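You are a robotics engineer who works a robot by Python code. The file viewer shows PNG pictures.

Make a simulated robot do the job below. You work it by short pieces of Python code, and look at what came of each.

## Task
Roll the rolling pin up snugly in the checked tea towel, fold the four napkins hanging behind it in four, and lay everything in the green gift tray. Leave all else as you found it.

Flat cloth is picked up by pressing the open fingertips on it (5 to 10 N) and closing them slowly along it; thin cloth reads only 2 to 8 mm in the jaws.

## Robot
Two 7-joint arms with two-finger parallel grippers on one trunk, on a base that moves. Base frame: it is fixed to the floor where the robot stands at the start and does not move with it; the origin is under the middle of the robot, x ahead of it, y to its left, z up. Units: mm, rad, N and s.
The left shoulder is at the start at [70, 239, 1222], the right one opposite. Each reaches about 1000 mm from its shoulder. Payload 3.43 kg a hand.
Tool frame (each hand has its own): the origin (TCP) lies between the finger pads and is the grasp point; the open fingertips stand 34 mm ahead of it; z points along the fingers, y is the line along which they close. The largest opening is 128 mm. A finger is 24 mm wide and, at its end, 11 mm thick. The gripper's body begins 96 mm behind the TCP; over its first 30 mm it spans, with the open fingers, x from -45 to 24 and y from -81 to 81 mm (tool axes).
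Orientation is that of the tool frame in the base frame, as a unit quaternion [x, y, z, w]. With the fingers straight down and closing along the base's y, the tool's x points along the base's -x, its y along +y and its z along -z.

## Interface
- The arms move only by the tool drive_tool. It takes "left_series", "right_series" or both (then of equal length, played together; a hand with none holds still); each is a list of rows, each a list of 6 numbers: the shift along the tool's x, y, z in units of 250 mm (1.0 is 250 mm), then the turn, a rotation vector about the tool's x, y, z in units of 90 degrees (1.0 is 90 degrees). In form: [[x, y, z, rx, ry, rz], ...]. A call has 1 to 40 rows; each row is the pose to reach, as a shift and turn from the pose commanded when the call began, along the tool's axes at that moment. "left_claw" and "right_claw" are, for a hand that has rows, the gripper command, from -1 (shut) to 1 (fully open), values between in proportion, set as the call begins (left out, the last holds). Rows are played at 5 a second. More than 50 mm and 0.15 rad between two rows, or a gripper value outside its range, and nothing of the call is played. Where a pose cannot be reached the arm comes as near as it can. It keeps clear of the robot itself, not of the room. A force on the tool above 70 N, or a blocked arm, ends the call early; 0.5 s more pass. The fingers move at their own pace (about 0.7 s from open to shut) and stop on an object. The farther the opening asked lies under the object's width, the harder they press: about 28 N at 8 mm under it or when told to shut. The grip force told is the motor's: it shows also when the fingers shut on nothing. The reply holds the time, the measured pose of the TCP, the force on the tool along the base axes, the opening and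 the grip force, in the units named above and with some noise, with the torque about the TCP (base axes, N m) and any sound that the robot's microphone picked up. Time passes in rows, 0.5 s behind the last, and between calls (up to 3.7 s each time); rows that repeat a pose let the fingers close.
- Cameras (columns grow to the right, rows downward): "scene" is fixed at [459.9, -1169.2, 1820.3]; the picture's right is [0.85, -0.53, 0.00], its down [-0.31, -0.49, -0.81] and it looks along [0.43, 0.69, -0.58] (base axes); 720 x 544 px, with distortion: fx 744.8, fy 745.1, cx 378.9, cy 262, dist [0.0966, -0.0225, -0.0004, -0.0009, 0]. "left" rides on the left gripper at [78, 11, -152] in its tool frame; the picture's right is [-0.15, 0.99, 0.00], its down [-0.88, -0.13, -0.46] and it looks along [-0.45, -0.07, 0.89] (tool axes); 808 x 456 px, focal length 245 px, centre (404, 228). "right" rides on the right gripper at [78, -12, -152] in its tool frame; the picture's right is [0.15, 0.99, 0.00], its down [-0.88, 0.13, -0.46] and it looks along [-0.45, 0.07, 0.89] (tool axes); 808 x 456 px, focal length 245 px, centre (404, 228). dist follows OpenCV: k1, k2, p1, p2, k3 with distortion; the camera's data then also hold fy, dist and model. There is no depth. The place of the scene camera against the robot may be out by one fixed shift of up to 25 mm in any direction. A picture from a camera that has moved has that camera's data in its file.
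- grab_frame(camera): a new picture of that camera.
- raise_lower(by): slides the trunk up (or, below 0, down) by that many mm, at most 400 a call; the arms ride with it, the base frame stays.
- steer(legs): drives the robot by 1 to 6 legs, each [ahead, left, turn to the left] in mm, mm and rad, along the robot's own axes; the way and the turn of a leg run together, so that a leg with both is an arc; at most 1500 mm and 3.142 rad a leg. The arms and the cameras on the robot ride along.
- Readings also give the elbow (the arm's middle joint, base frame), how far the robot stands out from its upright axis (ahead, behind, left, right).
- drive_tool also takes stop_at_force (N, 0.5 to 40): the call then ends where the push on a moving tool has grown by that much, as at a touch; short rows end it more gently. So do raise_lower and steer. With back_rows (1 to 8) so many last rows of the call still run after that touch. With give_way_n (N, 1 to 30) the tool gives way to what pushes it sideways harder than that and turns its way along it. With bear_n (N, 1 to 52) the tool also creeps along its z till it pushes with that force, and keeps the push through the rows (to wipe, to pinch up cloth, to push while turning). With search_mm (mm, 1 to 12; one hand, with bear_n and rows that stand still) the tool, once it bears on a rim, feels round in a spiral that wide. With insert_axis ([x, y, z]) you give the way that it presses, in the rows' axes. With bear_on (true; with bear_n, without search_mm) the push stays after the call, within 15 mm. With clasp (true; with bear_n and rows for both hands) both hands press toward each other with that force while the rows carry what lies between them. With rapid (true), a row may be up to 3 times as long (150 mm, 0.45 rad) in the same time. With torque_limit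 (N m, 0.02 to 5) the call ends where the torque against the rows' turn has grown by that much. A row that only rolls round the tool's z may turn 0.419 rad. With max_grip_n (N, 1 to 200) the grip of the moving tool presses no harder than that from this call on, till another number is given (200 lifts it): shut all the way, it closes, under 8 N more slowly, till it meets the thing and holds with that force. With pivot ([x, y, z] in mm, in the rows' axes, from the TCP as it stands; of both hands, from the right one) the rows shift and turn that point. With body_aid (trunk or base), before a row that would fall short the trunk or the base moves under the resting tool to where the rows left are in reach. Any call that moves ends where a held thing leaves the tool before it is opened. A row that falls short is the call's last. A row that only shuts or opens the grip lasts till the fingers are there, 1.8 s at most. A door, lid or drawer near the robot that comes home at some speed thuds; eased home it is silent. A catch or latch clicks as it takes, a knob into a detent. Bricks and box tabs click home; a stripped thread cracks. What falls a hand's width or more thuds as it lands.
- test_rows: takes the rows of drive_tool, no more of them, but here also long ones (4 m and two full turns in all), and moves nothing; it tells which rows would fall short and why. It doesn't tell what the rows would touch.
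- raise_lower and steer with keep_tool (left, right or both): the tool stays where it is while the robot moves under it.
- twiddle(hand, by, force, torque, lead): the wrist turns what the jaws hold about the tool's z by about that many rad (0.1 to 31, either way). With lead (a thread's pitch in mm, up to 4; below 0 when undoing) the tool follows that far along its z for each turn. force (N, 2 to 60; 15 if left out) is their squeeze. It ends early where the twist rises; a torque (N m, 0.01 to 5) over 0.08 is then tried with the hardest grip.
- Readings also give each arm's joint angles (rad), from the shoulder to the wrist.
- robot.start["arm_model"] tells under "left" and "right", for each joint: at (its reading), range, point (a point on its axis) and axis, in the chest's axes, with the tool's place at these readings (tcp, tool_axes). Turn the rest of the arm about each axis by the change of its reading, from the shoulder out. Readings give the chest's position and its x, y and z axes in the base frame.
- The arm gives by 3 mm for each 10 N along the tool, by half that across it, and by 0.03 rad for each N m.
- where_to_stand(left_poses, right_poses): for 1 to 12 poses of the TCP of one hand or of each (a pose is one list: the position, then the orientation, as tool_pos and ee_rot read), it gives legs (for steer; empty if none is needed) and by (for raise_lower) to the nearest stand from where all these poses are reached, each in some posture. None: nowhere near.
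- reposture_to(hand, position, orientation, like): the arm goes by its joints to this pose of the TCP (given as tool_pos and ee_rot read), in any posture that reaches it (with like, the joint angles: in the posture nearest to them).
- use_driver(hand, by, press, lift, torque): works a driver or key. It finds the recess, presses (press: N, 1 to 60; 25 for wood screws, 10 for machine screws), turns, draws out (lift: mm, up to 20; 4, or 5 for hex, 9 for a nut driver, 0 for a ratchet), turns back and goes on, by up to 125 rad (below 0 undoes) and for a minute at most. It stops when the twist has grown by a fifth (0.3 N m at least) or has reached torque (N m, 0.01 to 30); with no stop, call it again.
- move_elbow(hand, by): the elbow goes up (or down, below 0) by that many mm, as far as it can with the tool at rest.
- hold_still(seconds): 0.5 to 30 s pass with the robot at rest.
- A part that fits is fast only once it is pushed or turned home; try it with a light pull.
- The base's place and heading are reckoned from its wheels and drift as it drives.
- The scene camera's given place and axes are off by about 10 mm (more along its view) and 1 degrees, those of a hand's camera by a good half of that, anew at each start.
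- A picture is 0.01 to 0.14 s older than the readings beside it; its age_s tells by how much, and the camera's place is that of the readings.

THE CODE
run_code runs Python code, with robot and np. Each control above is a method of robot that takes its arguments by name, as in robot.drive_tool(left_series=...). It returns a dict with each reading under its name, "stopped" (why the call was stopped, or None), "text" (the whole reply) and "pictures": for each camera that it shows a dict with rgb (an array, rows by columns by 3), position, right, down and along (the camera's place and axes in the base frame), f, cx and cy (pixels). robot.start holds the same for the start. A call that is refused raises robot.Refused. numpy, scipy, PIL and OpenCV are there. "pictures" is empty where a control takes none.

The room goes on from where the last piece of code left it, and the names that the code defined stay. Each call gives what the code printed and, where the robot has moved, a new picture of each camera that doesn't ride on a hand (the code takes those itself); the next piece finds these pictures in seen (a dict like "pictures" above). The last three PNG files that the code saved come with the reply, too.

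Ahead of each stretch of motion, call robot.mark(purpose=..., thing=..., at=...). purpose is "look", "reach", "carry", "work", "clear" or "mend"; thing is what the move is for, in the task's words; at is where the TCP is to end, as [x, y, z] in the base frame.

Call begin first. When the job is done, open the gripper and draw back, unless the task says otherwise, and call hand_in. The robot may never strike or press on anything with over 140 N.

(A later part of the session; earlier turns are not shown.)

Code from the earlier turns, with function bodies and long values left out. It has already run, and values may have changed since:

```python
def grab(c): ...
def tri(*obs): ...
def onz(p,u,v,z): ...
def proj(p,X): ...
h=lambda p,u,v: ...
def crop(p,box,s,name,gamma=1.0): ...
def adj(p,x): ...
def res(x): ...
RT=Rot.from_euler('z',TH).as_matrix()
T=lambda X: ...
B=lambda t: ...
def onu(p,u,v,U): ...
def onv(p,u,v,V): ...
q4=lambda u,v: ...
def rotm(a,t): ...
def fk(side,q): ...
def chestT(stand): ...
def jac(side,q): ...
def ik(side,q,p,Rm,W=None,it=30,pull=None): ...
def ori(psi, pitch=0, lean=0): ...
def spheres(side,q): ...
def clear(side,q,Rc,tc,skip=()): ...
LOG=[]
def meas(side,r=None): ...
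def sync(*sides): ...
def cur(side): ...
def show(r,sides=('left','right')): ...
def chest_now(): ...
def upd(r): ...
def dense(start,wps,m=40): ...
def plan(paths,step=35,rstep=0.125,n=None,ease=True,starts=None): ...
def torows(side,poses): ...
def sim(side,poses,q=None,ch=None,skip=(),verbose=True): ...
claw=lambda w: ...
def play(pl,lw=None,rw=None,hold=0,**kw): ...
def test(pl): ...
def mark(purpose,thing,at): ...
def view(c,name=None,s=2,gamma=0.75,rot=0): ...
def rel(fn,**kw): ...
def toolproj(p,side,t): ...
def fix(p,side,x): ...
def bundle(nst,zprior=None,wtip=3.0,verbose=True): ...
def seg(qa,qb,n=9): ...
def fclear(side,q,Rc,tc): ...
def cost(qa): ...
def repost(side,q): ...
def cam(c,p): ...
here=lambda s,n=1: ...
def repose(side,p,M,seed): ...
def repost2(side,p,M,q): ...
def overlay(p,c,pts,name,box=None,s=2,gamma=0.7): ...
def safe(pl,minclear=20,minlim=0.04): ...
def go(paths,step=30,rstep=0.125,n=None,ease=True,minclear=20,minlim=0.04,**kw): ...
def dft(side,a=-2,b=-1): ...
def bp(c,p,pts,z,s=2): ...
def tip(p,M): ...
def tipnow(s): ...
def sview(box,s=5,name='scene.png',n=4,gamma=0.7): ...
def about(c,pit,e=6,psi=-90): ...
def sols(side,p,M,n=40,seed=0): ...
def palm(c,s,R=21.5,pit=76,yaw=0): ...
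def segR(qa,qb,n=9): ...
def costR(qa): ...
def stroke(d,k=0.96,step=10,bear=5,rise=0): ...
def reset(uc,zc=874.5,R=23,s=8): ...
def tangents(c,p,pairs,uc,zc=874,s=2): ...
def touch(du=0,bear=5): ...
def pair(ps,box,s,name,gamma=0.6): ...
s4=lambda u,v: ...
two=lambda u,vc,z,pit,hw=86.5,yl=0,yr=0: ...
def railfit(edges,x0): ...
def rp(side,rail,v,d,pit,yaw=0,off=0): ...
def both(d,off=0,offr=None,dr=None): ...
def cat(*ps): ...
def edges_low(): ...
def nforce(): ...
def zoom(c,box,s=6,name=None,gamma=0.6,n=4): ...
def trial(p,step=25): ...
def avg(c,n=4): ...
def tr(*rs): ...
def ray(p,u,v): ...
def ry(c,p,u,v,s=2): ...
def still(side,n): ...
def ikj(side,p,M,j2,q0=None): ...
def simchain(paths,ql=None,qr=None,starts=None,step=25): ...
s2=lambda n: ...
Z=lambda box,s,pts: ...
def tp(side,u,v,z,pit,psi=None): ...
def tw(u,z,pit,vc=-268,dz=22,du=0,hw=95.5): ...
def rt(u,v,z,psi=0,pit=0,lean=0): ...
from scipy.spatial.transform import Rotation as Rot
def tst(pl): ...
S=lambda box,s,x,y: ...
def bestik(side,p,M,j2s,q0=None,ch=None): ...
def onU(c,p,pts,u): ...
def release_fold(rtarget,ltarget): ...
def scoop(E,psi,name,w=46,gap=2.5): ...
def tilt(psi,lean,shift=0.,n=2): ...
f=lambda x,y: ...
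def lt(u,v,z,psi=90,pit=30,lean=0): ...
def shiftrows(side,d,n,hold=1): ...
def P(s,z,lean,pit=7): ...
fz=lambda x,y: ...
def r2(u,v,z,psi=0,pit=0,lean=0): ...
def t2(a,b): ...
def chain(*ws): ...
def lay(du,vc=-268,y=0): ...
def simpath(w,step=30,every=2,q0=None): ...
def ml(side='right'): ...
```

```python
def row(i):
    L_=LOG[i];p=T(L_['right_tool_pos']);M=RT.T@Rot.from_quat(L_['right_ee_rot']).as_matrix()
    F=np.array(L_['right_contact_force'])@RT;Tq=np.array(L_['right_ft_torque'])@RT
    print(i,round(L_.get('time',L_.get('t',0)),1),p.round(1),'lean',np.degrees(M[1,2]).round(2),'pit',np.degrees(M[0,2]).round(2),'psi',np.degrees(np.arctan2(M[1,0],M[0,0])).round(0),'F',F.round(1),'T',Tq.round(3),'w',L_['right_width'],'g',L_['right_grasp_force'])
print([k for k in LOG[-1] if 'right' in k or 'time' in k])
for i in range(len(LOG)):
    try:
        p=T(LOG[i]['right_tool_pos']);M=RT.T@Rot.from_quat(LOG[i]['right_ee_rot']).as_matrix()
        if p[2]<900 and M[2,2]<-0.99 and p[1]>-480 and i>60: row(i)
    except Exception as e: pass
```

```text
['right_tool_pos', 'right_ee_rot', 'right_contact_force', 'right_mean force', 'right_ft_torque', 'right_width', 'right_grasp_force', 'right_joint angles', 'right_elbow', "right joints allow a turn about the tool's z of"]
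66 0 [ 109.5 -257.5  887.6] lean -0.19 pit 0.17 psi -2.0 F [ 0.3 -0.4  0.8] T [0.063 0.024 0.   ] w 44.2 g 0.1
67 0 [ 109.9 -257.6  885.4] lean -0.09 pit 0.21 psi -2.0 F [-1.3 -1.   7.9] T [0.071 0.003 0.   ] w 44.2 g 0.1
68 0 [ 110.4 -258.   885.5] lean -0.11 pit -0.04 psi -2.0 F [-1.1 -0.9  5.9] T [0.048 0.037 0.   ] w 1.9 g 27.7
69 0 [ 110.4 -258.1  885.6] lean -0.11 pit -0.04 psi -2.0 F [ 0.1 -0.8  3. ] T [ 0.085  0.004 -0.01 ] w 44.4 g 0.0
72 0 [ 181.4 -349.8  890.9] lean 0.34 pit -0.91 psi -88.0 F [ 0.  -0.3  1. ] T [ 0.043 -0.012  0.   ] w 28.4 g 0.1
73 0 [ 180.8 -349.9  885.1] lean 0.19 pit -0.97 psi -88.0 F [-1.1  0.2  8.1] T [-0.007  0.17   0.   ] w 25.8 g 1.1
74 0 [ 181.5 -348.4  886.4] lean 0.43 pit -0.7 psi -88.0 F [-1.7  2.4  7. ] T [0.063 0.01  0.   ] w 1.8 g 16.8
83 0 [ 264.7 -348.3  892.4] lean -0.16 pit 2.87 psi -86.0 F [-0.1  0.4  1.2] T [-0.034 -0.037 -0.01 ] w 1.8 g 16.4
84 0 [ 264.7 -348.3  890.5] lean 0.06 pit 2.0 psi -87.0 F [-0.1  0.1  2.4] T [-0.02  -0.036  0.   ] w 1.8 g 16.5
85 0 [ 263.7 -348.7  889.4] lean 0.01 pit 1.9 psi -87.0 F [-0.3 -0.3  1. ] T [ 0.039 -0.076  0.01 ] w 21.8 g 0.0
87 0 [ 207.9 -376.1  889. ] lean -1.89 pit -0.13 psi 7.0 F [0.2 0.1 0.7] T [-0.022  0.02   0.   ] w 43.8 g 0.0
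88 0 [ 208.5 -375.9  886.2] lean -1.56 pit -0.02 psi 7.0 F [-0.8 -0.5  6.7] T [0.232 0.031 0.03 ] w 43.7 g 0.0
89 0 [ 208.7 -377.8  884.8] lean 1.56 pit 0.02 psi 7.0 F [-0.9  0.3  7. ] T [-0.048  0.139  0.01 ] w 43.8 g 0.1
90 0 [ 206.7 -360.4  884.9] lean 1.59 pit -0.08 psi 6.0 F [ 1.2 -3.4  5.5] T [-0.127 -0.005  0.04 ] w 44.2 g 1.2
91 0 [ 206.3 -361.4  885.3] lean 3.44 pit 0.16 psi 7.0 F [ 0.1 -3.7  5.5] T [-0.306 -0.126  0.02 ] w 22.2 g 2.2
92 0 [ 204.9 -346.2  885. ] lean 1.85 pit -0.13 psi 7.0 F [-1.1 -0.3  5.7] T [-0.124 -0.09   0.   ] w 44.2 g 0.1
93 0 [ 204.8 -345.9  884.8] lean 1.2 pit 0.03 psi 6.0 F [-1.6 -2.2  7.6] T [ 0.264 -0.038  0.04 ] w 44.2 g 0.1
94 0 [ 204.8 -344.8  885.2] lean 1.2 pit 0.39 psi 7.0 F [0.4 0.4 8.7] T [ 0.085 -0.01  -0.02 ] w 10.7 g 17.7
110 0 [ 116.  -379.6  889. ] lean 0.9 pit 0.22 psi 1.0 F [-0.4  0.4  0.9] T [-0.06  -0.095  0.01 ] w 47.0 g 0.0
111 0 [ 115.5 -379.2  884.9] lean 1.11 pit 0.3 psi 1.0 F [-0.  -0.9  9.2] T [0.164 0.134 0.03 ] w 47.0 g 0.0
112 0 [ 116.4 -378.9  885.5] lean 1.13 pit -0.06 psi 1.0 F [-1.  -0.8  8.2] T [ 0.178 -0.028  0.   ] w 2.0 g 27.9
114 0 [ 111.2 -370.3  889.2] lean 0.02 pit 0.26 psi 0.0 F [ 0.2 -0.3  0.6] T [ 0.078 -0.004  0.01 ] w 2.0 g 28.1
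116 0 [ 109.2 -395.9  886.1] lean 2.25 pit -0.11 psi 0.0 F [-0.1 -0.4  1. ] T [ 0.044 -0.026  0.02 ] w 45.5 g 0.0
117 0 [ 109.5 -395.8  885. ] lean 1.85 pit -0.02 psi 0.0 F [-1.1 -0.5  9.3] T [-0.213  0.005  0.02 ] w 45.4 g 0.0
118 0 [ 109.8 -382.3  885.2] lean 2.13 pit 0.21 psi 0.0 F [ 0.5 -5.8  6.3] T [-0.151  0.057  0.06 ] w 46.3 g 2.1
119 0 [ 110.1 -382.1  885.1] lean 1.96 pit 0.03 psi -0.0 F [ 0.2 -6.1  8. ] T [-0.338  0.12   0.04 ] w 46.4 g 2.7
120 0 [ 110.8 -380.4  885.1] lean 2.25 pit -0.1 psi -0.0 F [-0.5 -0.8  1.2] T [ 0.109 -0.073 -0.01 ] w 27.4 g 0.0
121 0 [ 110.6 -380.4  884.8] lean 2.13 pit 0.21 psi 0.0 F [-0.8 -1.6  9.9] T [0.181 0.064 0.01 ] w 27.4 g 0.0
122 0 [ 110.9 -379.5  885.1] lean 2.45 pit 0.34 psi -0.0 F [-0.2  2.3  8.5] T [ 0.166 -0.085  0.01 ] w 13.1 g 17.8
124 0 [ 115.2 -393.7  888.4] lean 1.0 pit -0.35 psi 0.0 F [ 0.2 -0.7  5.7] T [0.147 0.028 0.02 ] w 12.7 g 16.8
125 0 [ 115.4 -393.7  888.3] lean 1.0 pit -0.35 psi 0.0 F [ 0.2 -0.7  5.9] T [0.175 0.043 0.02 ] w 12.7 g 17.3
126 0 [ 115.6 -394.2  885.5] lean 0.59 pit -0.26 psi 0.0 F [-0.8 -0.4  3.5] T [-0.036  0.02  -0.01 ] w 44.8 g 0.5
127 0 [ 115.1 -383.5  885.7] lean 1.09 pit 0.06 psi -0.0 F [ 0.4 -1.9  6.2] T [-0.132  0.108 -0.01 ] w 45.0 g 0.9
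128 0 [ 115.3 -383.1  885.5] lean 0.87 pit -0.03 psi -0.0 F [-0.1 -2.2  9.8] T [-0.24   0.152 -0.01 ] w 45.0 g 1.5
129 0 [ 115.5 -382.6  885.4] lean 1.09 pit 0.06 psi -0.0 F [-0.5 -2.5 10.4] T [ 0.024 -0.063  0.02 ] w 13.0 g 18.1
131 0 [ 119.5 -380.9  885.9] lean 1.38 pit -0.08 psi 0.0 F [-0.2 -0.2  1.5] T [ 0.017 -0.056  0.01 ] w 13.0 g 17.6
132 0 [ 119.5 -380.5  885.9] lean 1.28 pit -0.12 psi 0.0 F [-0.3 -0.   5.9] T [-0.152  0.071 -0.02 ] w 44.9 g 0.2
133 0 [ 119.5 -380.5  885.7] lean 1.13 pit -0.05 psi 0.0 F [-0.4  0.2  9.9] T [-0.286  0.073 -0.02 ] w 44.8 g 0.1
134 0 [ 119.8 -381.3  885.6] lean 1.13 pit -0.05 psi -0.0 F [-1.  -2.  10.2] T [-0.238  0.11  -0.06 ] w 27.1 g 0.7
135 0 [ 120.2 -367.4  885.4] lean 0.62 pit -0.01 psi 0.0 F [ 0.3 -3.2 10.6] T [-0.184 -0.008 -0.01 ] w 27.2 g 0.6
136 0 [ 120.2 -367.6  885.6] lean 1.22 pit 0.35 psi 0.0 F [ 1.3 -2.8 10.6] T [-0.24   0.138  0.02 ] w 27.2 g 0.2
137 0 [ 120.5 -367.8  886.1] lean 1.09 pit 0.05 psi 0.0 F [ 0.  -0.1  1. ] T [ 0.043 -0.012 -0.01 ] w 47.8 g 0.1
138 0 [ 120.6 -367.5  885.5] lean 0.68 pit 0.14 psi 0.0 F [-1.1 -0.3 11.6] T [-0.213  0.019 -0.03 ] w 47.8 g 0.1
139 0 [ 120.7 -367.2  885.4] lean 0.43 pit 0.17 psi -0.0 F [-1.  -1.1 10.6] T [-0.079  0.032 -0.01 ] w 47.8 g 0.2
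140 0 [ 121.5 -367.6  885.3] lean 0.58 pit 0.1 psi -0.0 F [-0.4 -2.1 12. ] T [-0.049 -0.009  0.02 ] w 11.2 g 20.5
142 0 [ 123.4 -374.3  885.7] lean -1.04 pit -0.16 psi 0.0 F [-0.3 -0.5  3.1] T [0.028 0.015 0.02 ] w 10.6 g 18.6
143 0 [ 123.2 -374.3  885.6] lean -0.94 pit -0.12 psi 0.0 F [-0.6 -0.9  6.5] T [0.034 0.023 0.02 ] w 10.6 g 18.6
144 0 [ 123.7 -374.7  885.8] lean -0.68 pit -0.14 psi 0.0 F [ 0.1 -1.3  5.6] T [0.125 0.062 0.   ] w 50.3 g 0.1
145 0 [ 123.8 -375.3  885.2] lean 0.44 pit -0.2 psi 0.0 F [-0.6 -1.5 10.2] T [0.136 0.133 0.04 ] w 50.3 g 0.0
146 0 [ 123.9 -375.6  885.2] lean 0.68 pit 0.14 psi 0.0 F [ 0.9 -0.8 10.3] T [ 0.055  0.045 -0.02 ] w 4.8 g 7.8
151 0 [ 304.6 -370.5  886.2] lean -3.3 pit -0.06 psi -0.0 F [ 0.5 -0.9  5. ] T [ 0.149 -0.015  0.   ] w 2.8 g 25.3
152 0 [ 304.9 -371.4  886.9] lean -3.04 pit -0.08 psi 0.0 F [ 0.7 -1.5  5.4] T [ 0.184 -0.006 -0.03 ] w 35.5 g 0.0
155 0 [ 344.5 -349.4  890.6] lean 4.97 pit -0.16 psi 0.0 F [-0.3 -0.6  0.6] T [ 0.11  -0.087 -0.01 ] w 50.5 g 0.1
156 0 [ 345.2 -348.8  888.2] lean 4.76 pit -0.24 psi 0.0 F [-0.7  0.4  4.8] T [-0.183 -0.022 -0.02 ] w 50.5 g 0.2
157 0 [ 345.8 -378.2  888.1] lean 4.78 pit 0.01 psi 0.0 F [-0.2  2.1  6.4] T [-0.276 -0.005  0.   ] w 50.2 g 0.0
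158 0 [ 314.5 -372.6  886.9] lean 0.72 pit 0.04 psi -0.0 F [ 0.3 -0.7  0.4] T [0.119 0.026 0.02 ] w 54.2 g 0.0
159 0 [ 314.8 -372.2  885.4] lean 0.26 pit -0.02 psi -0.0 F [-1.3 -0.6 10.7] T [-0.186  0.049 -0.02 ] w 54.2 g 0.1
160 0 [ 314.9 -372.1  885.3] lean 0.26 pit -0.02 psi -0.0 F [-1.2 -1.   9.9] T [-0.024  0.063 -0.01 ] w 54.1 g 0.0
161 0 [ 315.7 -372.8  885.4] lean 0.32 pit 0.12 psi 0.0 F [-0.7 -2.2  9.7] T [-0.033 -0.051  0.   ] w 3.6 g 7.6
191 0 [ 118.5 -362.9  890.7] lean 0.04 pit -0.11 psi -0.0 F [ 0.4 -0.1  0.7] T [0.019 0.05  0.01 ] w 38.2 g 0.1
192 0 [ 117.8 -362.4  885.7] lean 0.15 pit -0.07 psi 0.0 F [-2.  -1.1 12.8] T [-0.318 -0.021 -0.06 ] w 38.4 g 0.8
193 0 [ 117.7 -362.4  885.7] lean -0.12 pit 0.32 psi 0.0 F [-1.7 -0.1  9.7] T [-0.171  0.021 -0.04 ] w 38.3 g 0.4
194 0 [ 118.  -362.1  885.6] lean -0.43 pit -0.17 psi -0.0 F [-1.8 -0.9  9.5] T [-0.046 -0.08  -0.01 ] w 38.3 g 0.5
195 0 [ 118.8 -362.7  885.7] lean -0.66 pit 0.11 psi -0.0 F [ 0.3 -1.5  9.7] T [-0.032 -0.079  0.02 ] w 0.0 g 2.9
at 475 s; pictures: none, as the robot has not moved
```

```python
mark('mend','orange napkin',(118,-363,885))
play(still('right',4),rw=52,bear_n=10,max_grip_n=40)
row(len(LOG)-1)
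pr_=zoom('right',(600,220,1040,600),5,'rz.png',gamma=0.8,n=4)
sview((150,230,330,330),7,'sz.png',n=6)
```

```text
t 477.0 stopped: None {}
  right p [ 118.6 -360.9  885.6] z [-0. -0. -1.] F [-0.   1.9  9.7] w 51.1 g 0.1 elb [ -88. -624. 1175.] q [ 0.79  0.41 -1.39  1.66  0.85 -1.48 -2.15] (116, 'body', 'table')
196 0 [ 118.6 -360.9  885.6] lean -0.28 pit -0.23 psi -0.0 F [-0.   1.9  9.7] T [0.069 0.031 0.   ] w 51.1 g 0.1
at 477 s; pictures: scene, rz.png, sz.png
```

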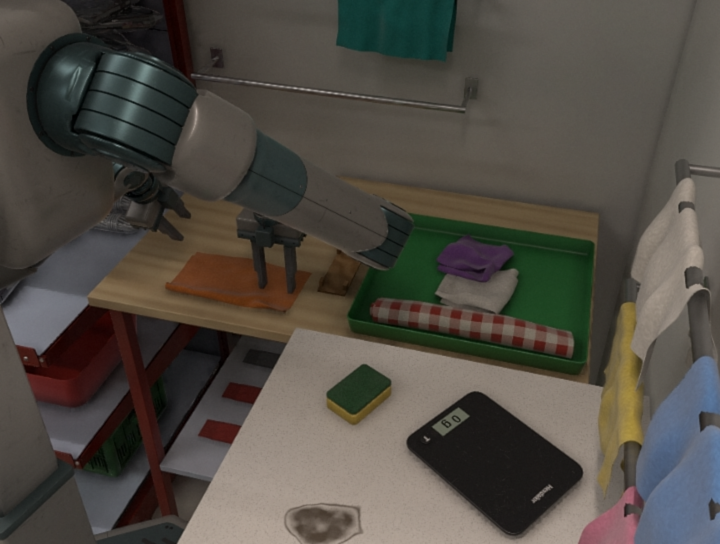

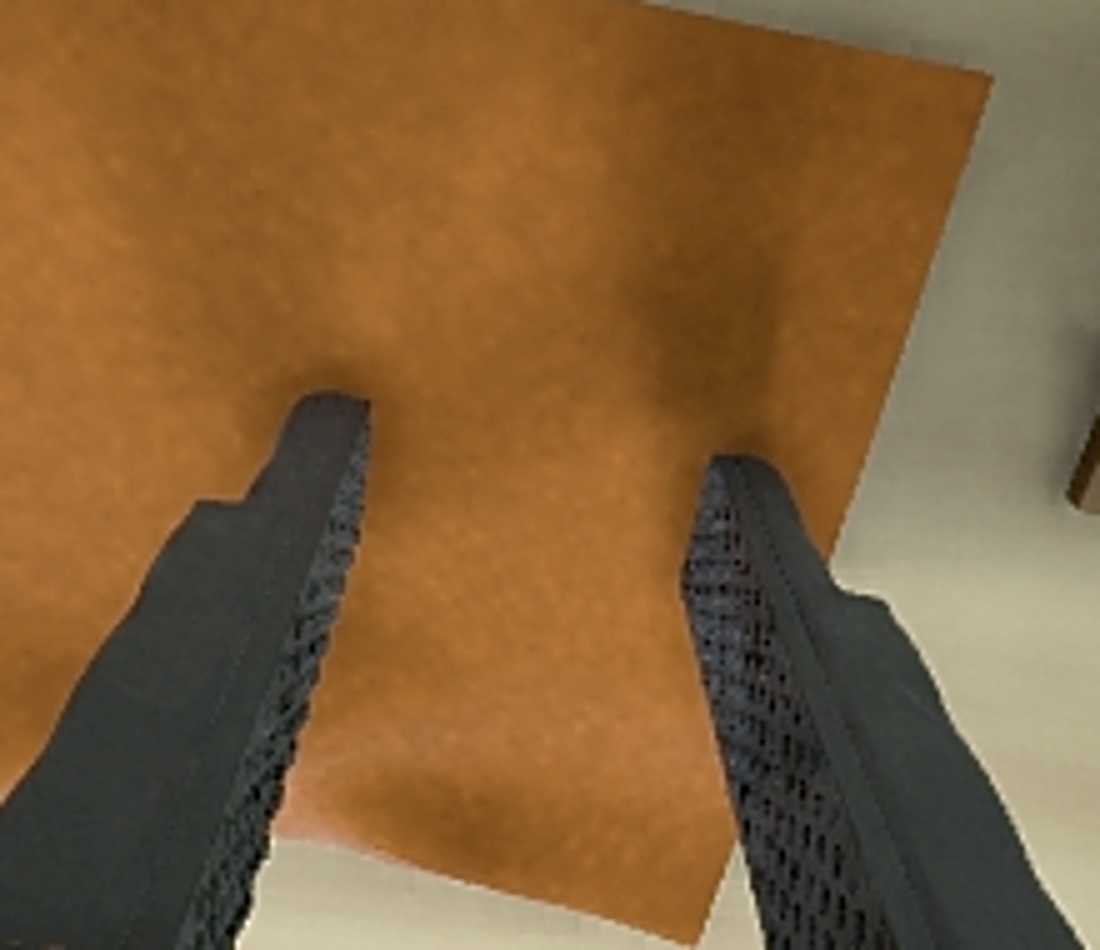

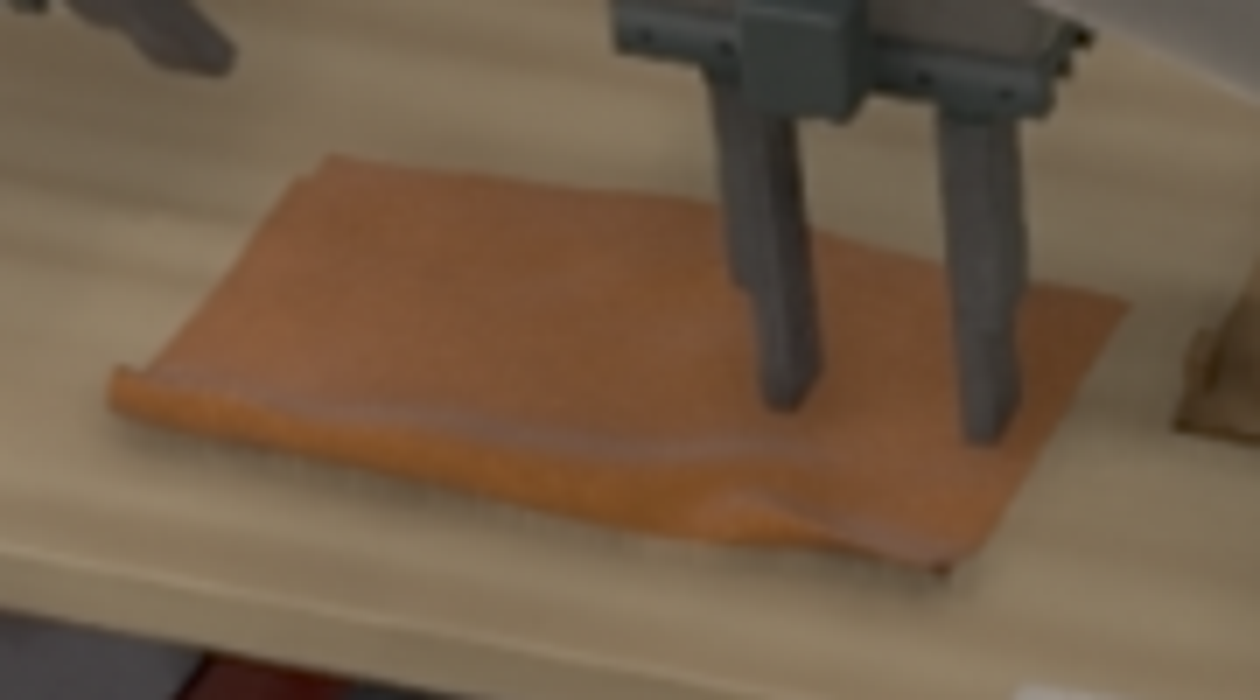

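```python
mark('work','orange napkin',(118,-362,885))
play(still('right',6),rw=0,bear_n=10,max_grip_n=40)
row(len(LOG)-1)
pr_=zoom('right',(600,220,1040,600),5,'rz.png',gamma=0.8,n=4)
sview((150,230,330,330),7,'sz.png',n=6)
```

```text
t 483.2 stopped: None {}
  right p [ 118.8 -362.3  885.5] z [ 0.   -0.01 -1.  ] F [-0.9 -1.2  9.6] w 3.1 g 3.8 elb [ -88. -624. 1176.] q [ 0.79  0.41 -1.39  1.66  0.84 -1.49 -2.15] (116, 'body', 'table')
197 0 [ 118.8 -362.3  885.5] lean -0.66 pit 0.11 psi -0.0 F [-0.9 -1.2  9.6] T [-0.114  0.009  0.02 ] w 3.1 g 3.8
at 483 s; pictures: scene, rz.png, sz.png
```

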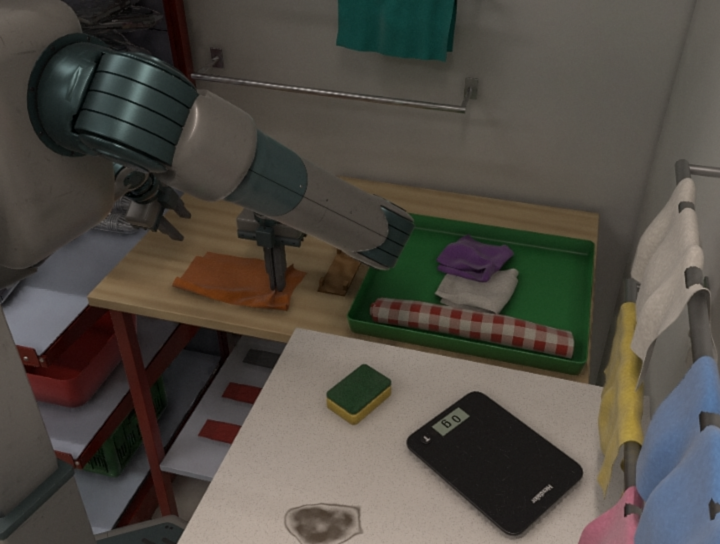

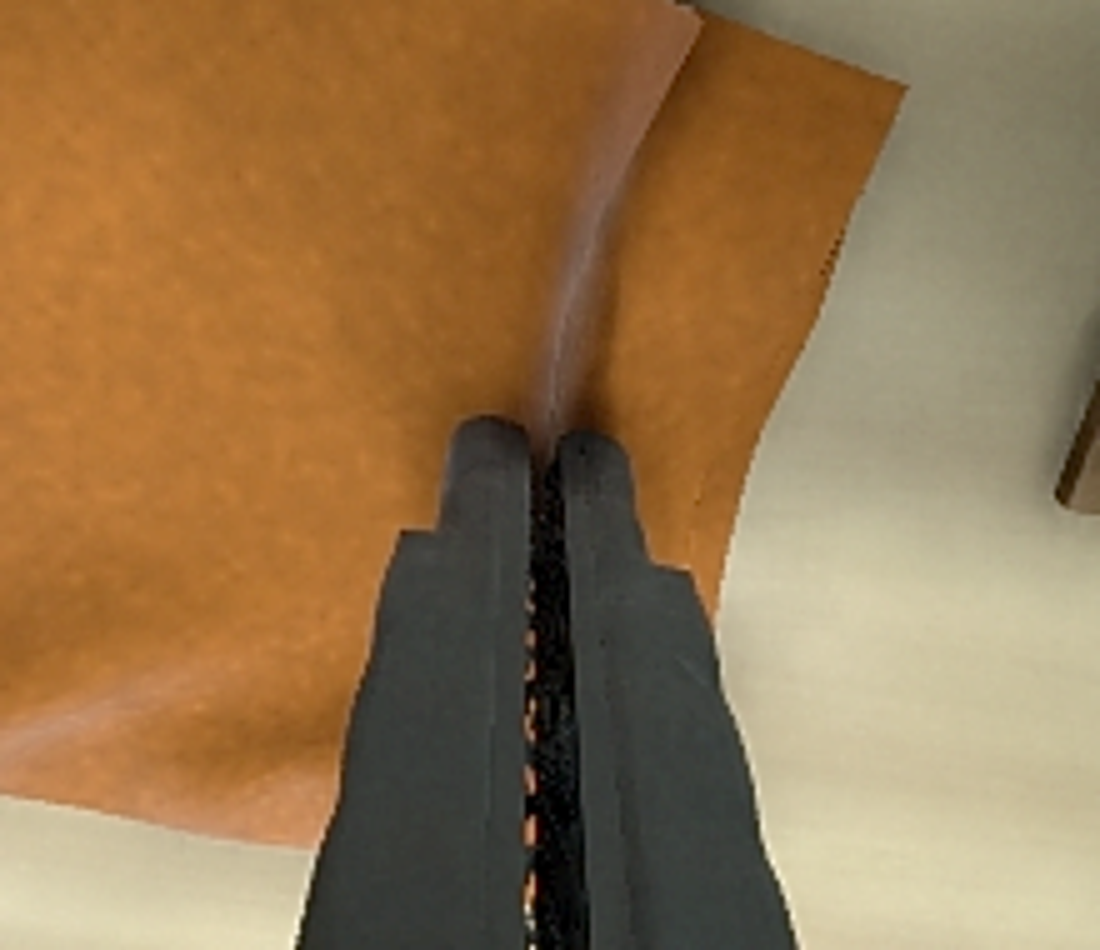

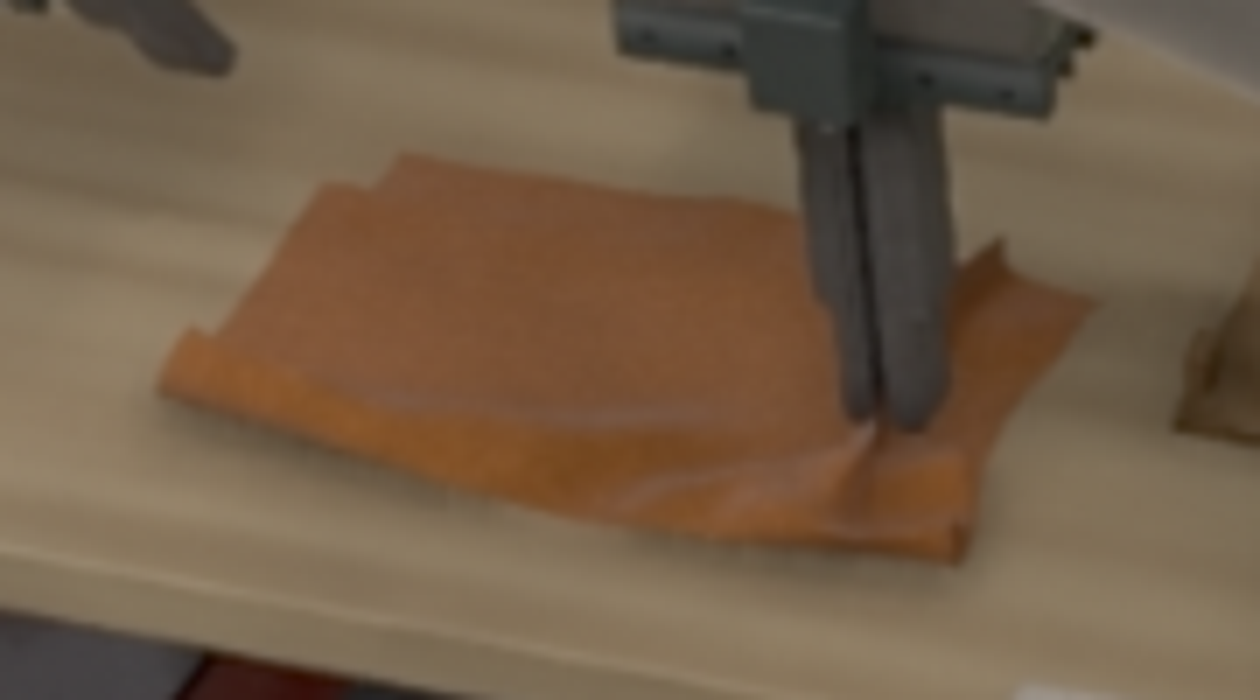

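```python
play(still('right',3),rw=0,max_grip_n=24)
row(len(LOG)-1)
pl_=view('left')
pr_=view('right')
```

```text
t 483.9 stopped: None {}
  right p [ 118.7 -362.4  885.5] z [ 0. -0. -1.] F [ 0.9 -0.3  8.7] w 1.9 g 28.0 elb [ -88. -625. 1176.] q [ 0.79  0.41 -1.39  1.66  0.84 -1.48 -2.15] (116, 'body', 'table')
198 0 [ 118.7 -362.4  885.5] lean -0.15 pit 0.07 psi -0.0 F [ 0.9 -0.3  8.7] T [-0.115  0.038  0.02 ] w 1.9 g 28.0
at 484 s; pictures: scene, left.png, right.png
```

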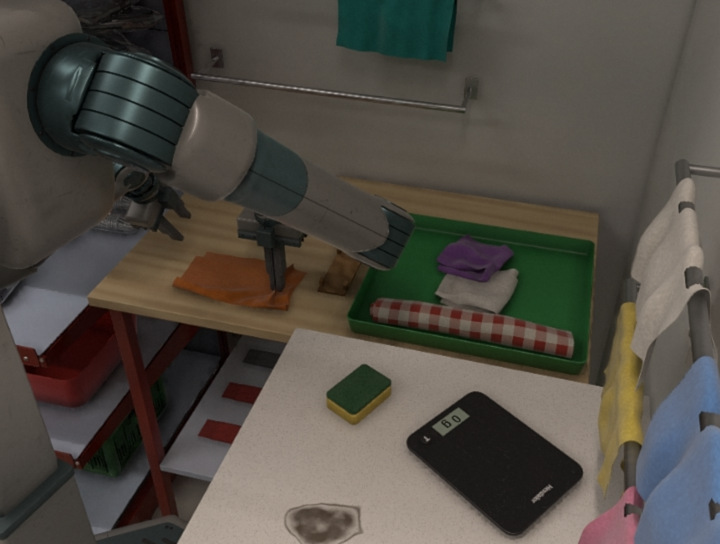

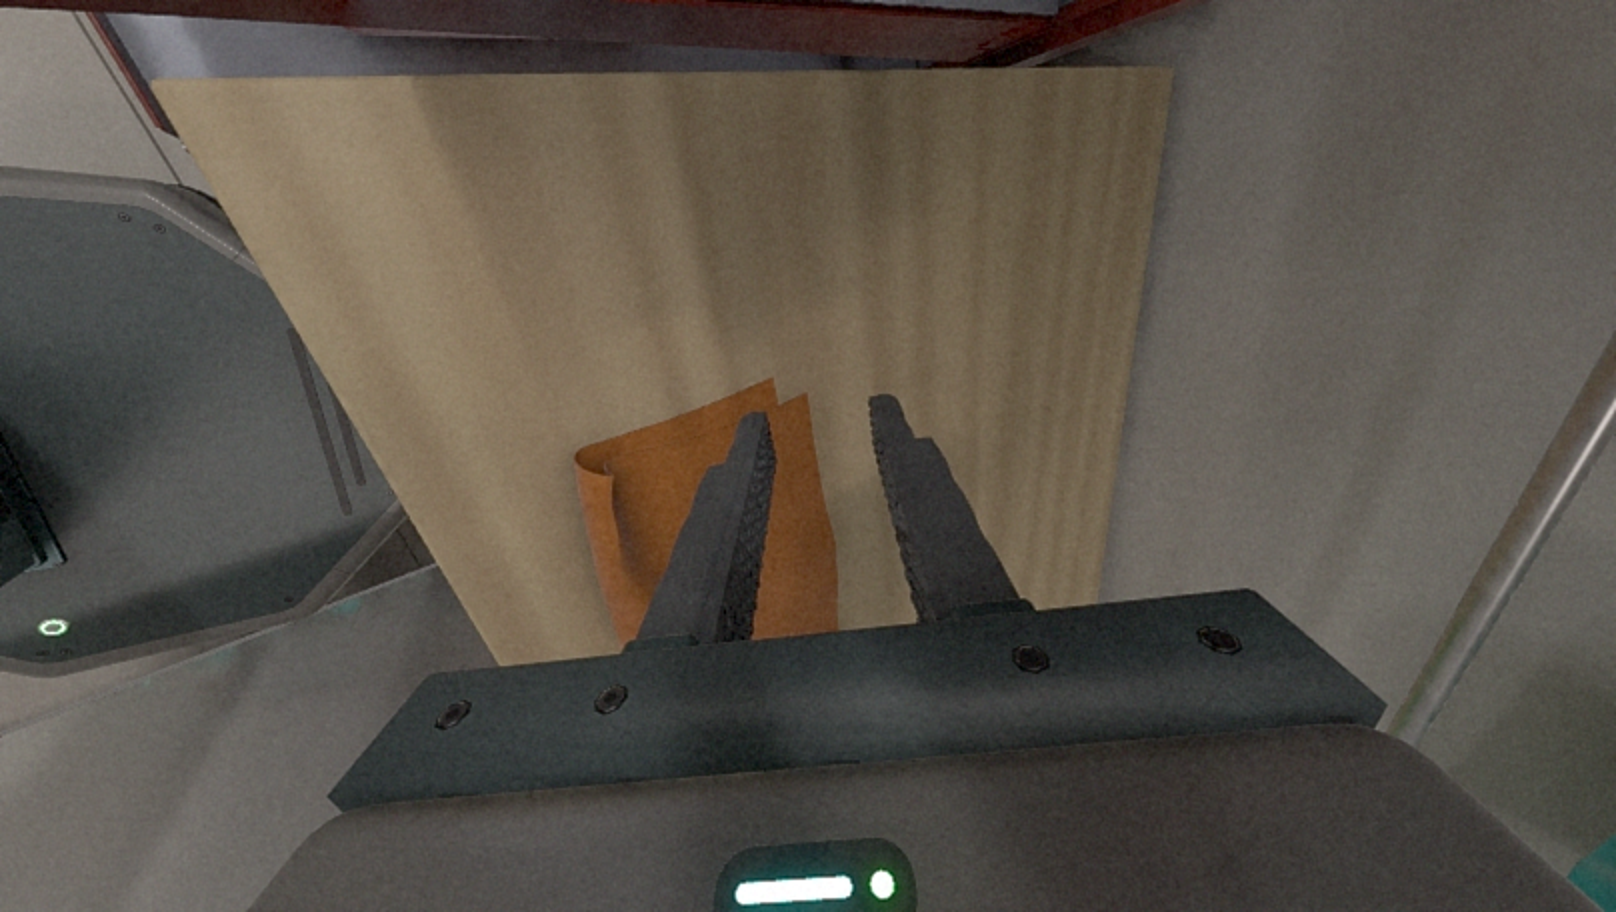

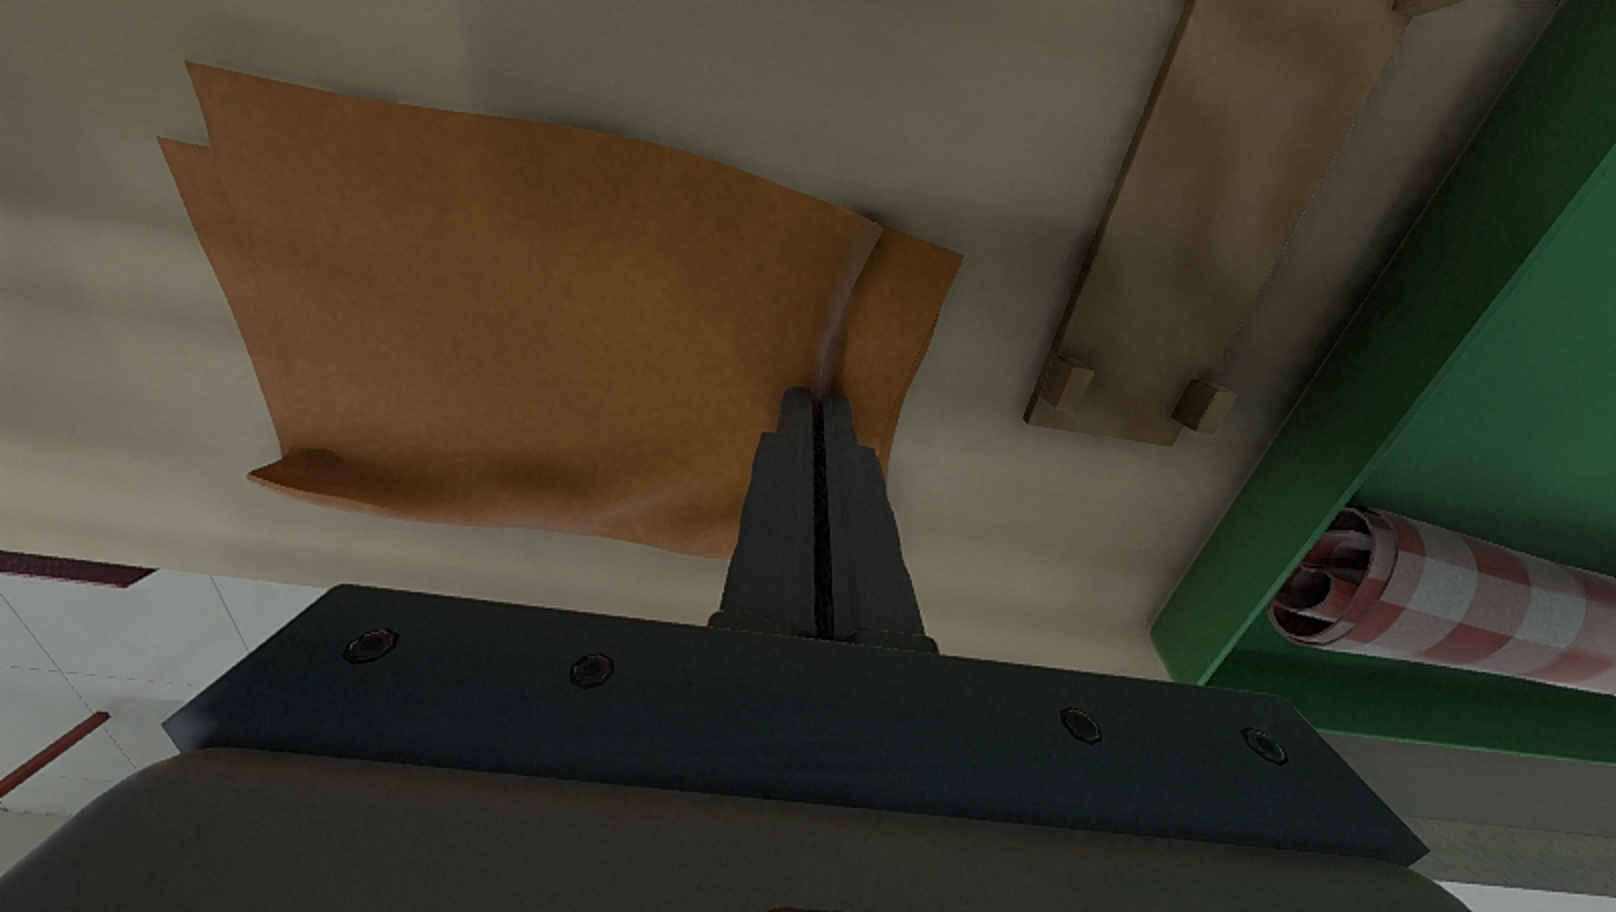

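```python
def po(u,vo,lean,w,z0=851.5,psi=0):
    M=ori(psi,0,lean);n=-M[:,1]
    return (np.array([u,vo,z0])+(w/2+4)*n-34*M[:,2],M)
def outer(w):
    p,M=cur('right');return p+34*M[:,2]+(w/2+4)*M[:,1]
o=outer(48);print(o)
mark('mend','orange napkin',po(o[0],o[1]-22,7,48)[0])
pl={'right':[cur('right')]*2+[po(o[0],o[1],3.5,48,o[2]),po(o[0],o[1]-4,7,48,o[2]),po(o[0],o[1]-10,7,48,o[2]),po(o[0],o[1]-16,7,48,o[2]),po(o[0],o[1]-22,7,48,o[2])]}
play(pl,rw=48,bear_n=7,max_grip_n=40,hold=1)
row(len(LOG)-1)
pr_=view('right')
sview((150,230,330,330),7,'sz.png',n=6)
```

```text
[ 118.78192353 -390.70609664  851.82418461]
t 486.3 stopped: None {}
  right p [ 118.8 -387.3  889.6] z [-0.    0.12 -0.99] F [0.6 2.6 9.5] w 46.9 g 0.0 elb [-111. -658. 1183.] q [ 0.77  0.51 -1.33  1.67  0.94 -1.37 -2.26] (109, 'body', 'tray')
199 0 [ 118.8 -387.3  889.6] lean 6.88 pit -0.03 psi 0.0 F [0.6 2.6 9.5] T [-0.222  0.054  0.01 ] w 46.9 g 0.0
at 486 s; pictures: scene, right.png, sz.png
```

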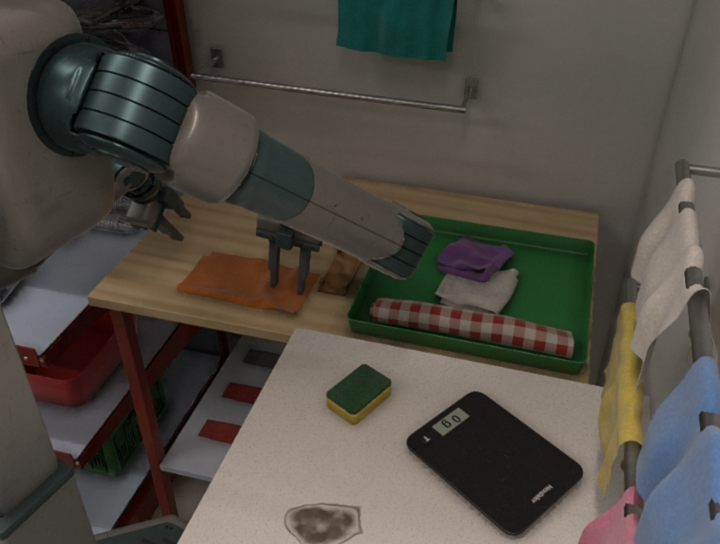

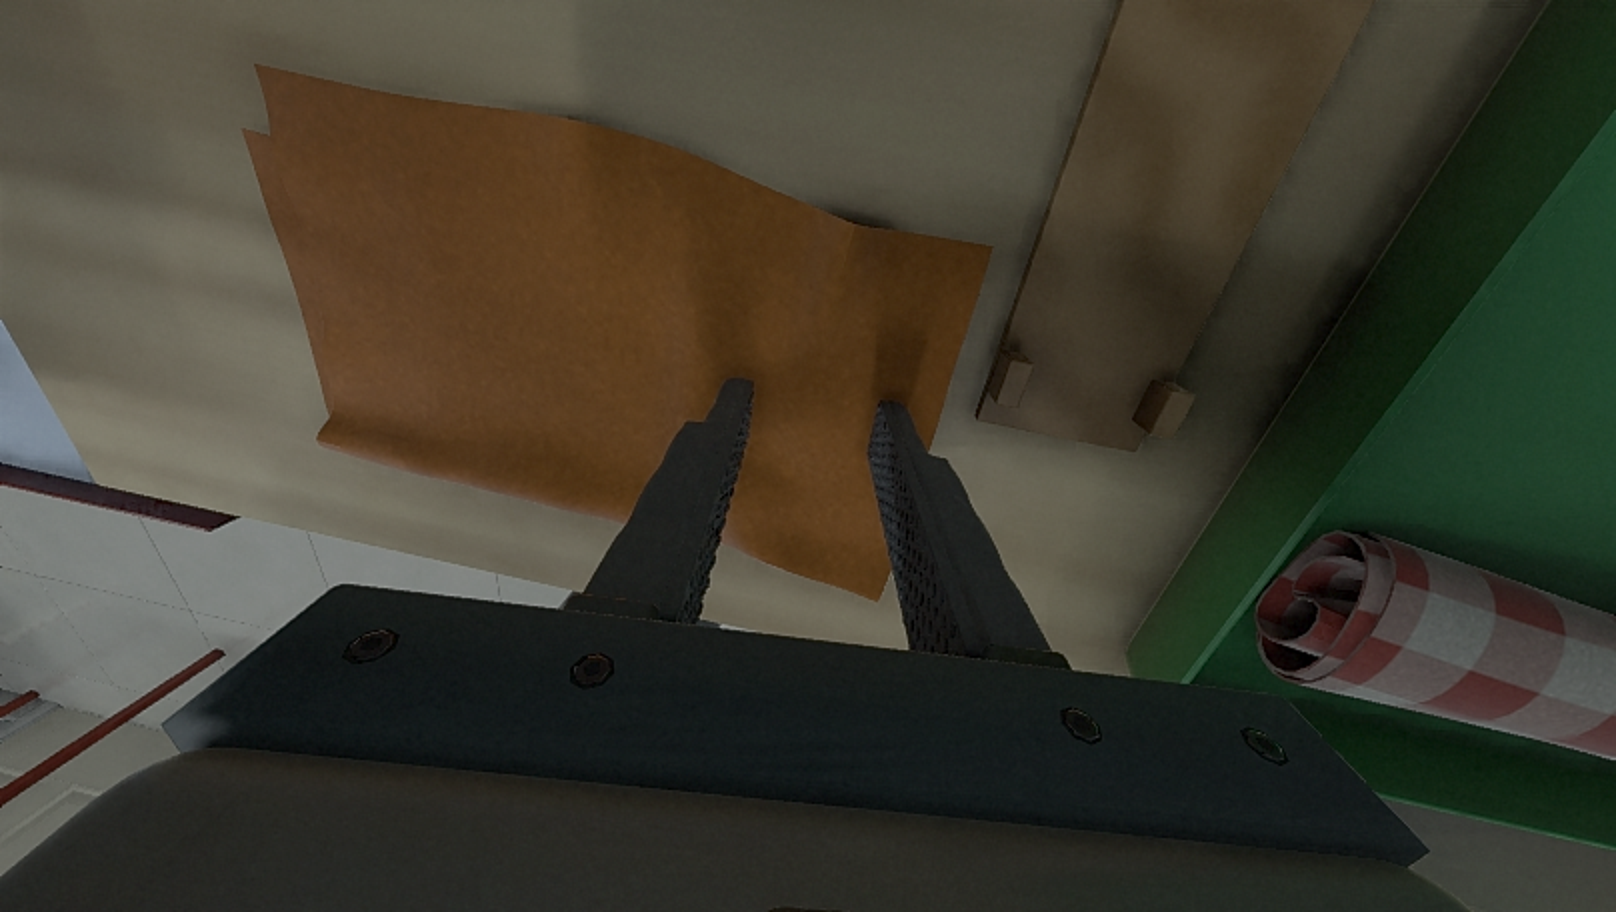

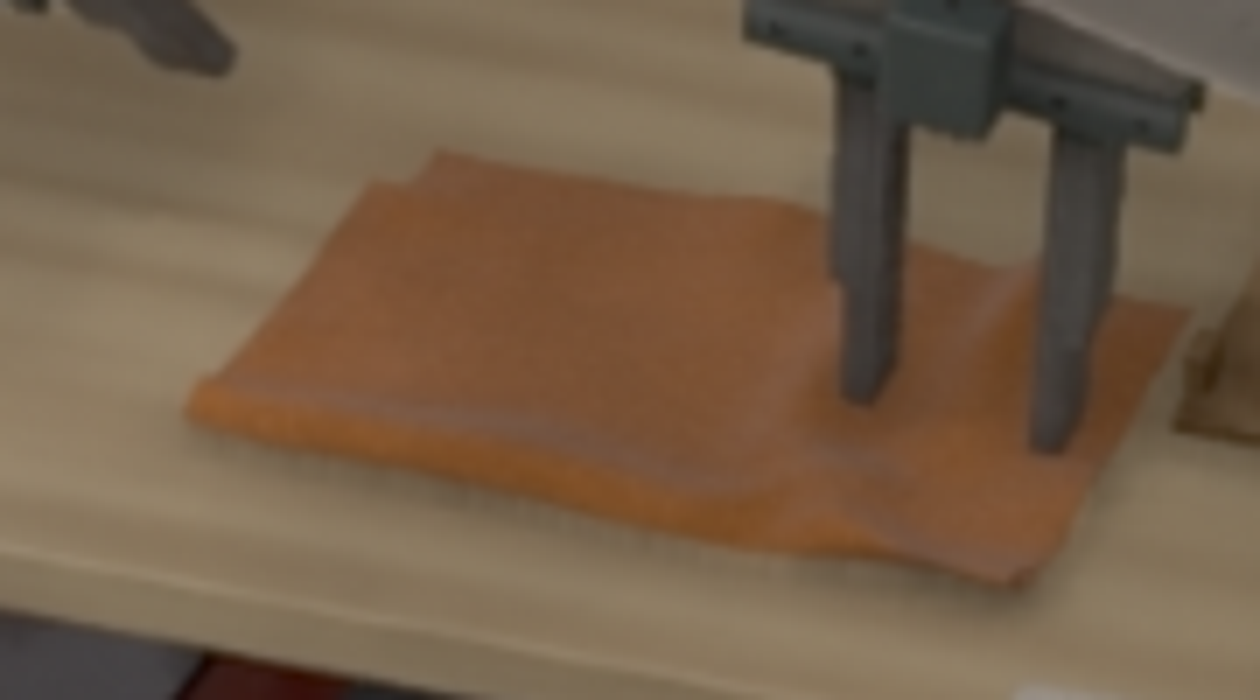

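```python
print(bp('right',pr_,[(255,65),(243,128),(993,247),(932,448),(878,600),(330,412),(318,438),(570,118),(855,224)],853))
print(outer(47))
pl_=zoom('left',(540,340,900,660),5,'lz.png',gamma=0.8,n=6)
```

```text
[[ 204.1 -178.2  853. ]
 [ 184.4 -166.2  853. ]
 [ 189.4 -431.9  853. ]
 [ 115.3 -432.1  853. ]
 [  33.9 -428.7  853. ]
 [  74.8 -166.1  853. ]
 [  59.2 -155.4  853. ]
 [ 204.6 -288.6  853. ]
 [ 188.9 -386.2  853. ]]
[ 118.8026021  -410.51805488  852.54341335]
at 486 s; pictures: lz.png
```

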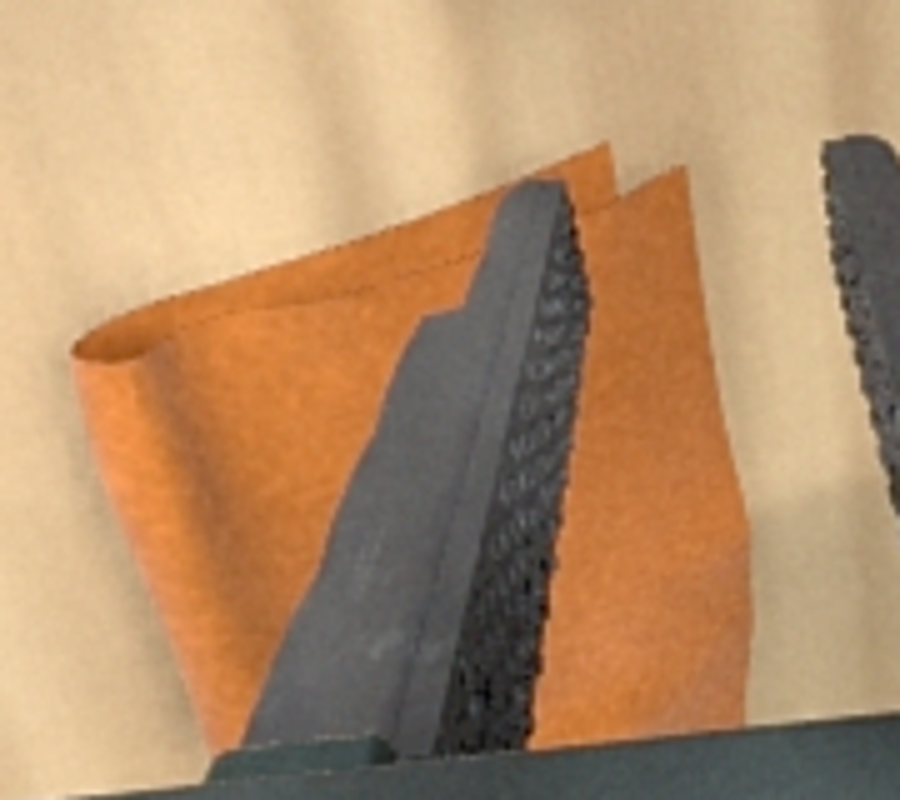

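```python
o=outer(47)
mark('work','orange napkin',po(o[0],o[1]+15,13,47)[0])
pl={'right':[po(o[0],o[1],11,47,o[2]),po(o[0],o[1]+4,14,47,o[2]),po(o[0],o[1]+10,14,47,o[2]),po(o[0],o[1]+16,14,47,o[2])]}
play(pl,bear_n=7,hold=1)
row(len(LOG)-1);print(outer(47))
pr_=view('right')
sview((170,230,330,330),8,'sz.png',n=6)
```

```text
t 487.7 stopped: None {}
  right p [ 118.8 -379.6  893.3] z [-0.01  0.24 -0.97] F [ 0.2 -1.3  4. ] w 47.5 g 0.0 elb [-122. -667. 1181.] q [ 0.75  0.53 -1.29  1.66  1.04 -1.29 -2.34] (101, 'body', 'tray')
200 0 [ 118.8 -379.6  893.3] lean 13.85 pit -0.48 psi 0.0 F [ 0.2 -1.3  4. ] T [-0.095 -0.089 -0.01 ] w 47.5 g 0.0
[ 118.52760076 -398.05368091  853.6630997 ]
at 488 s; pictures: scene, right.png, sz.png
```

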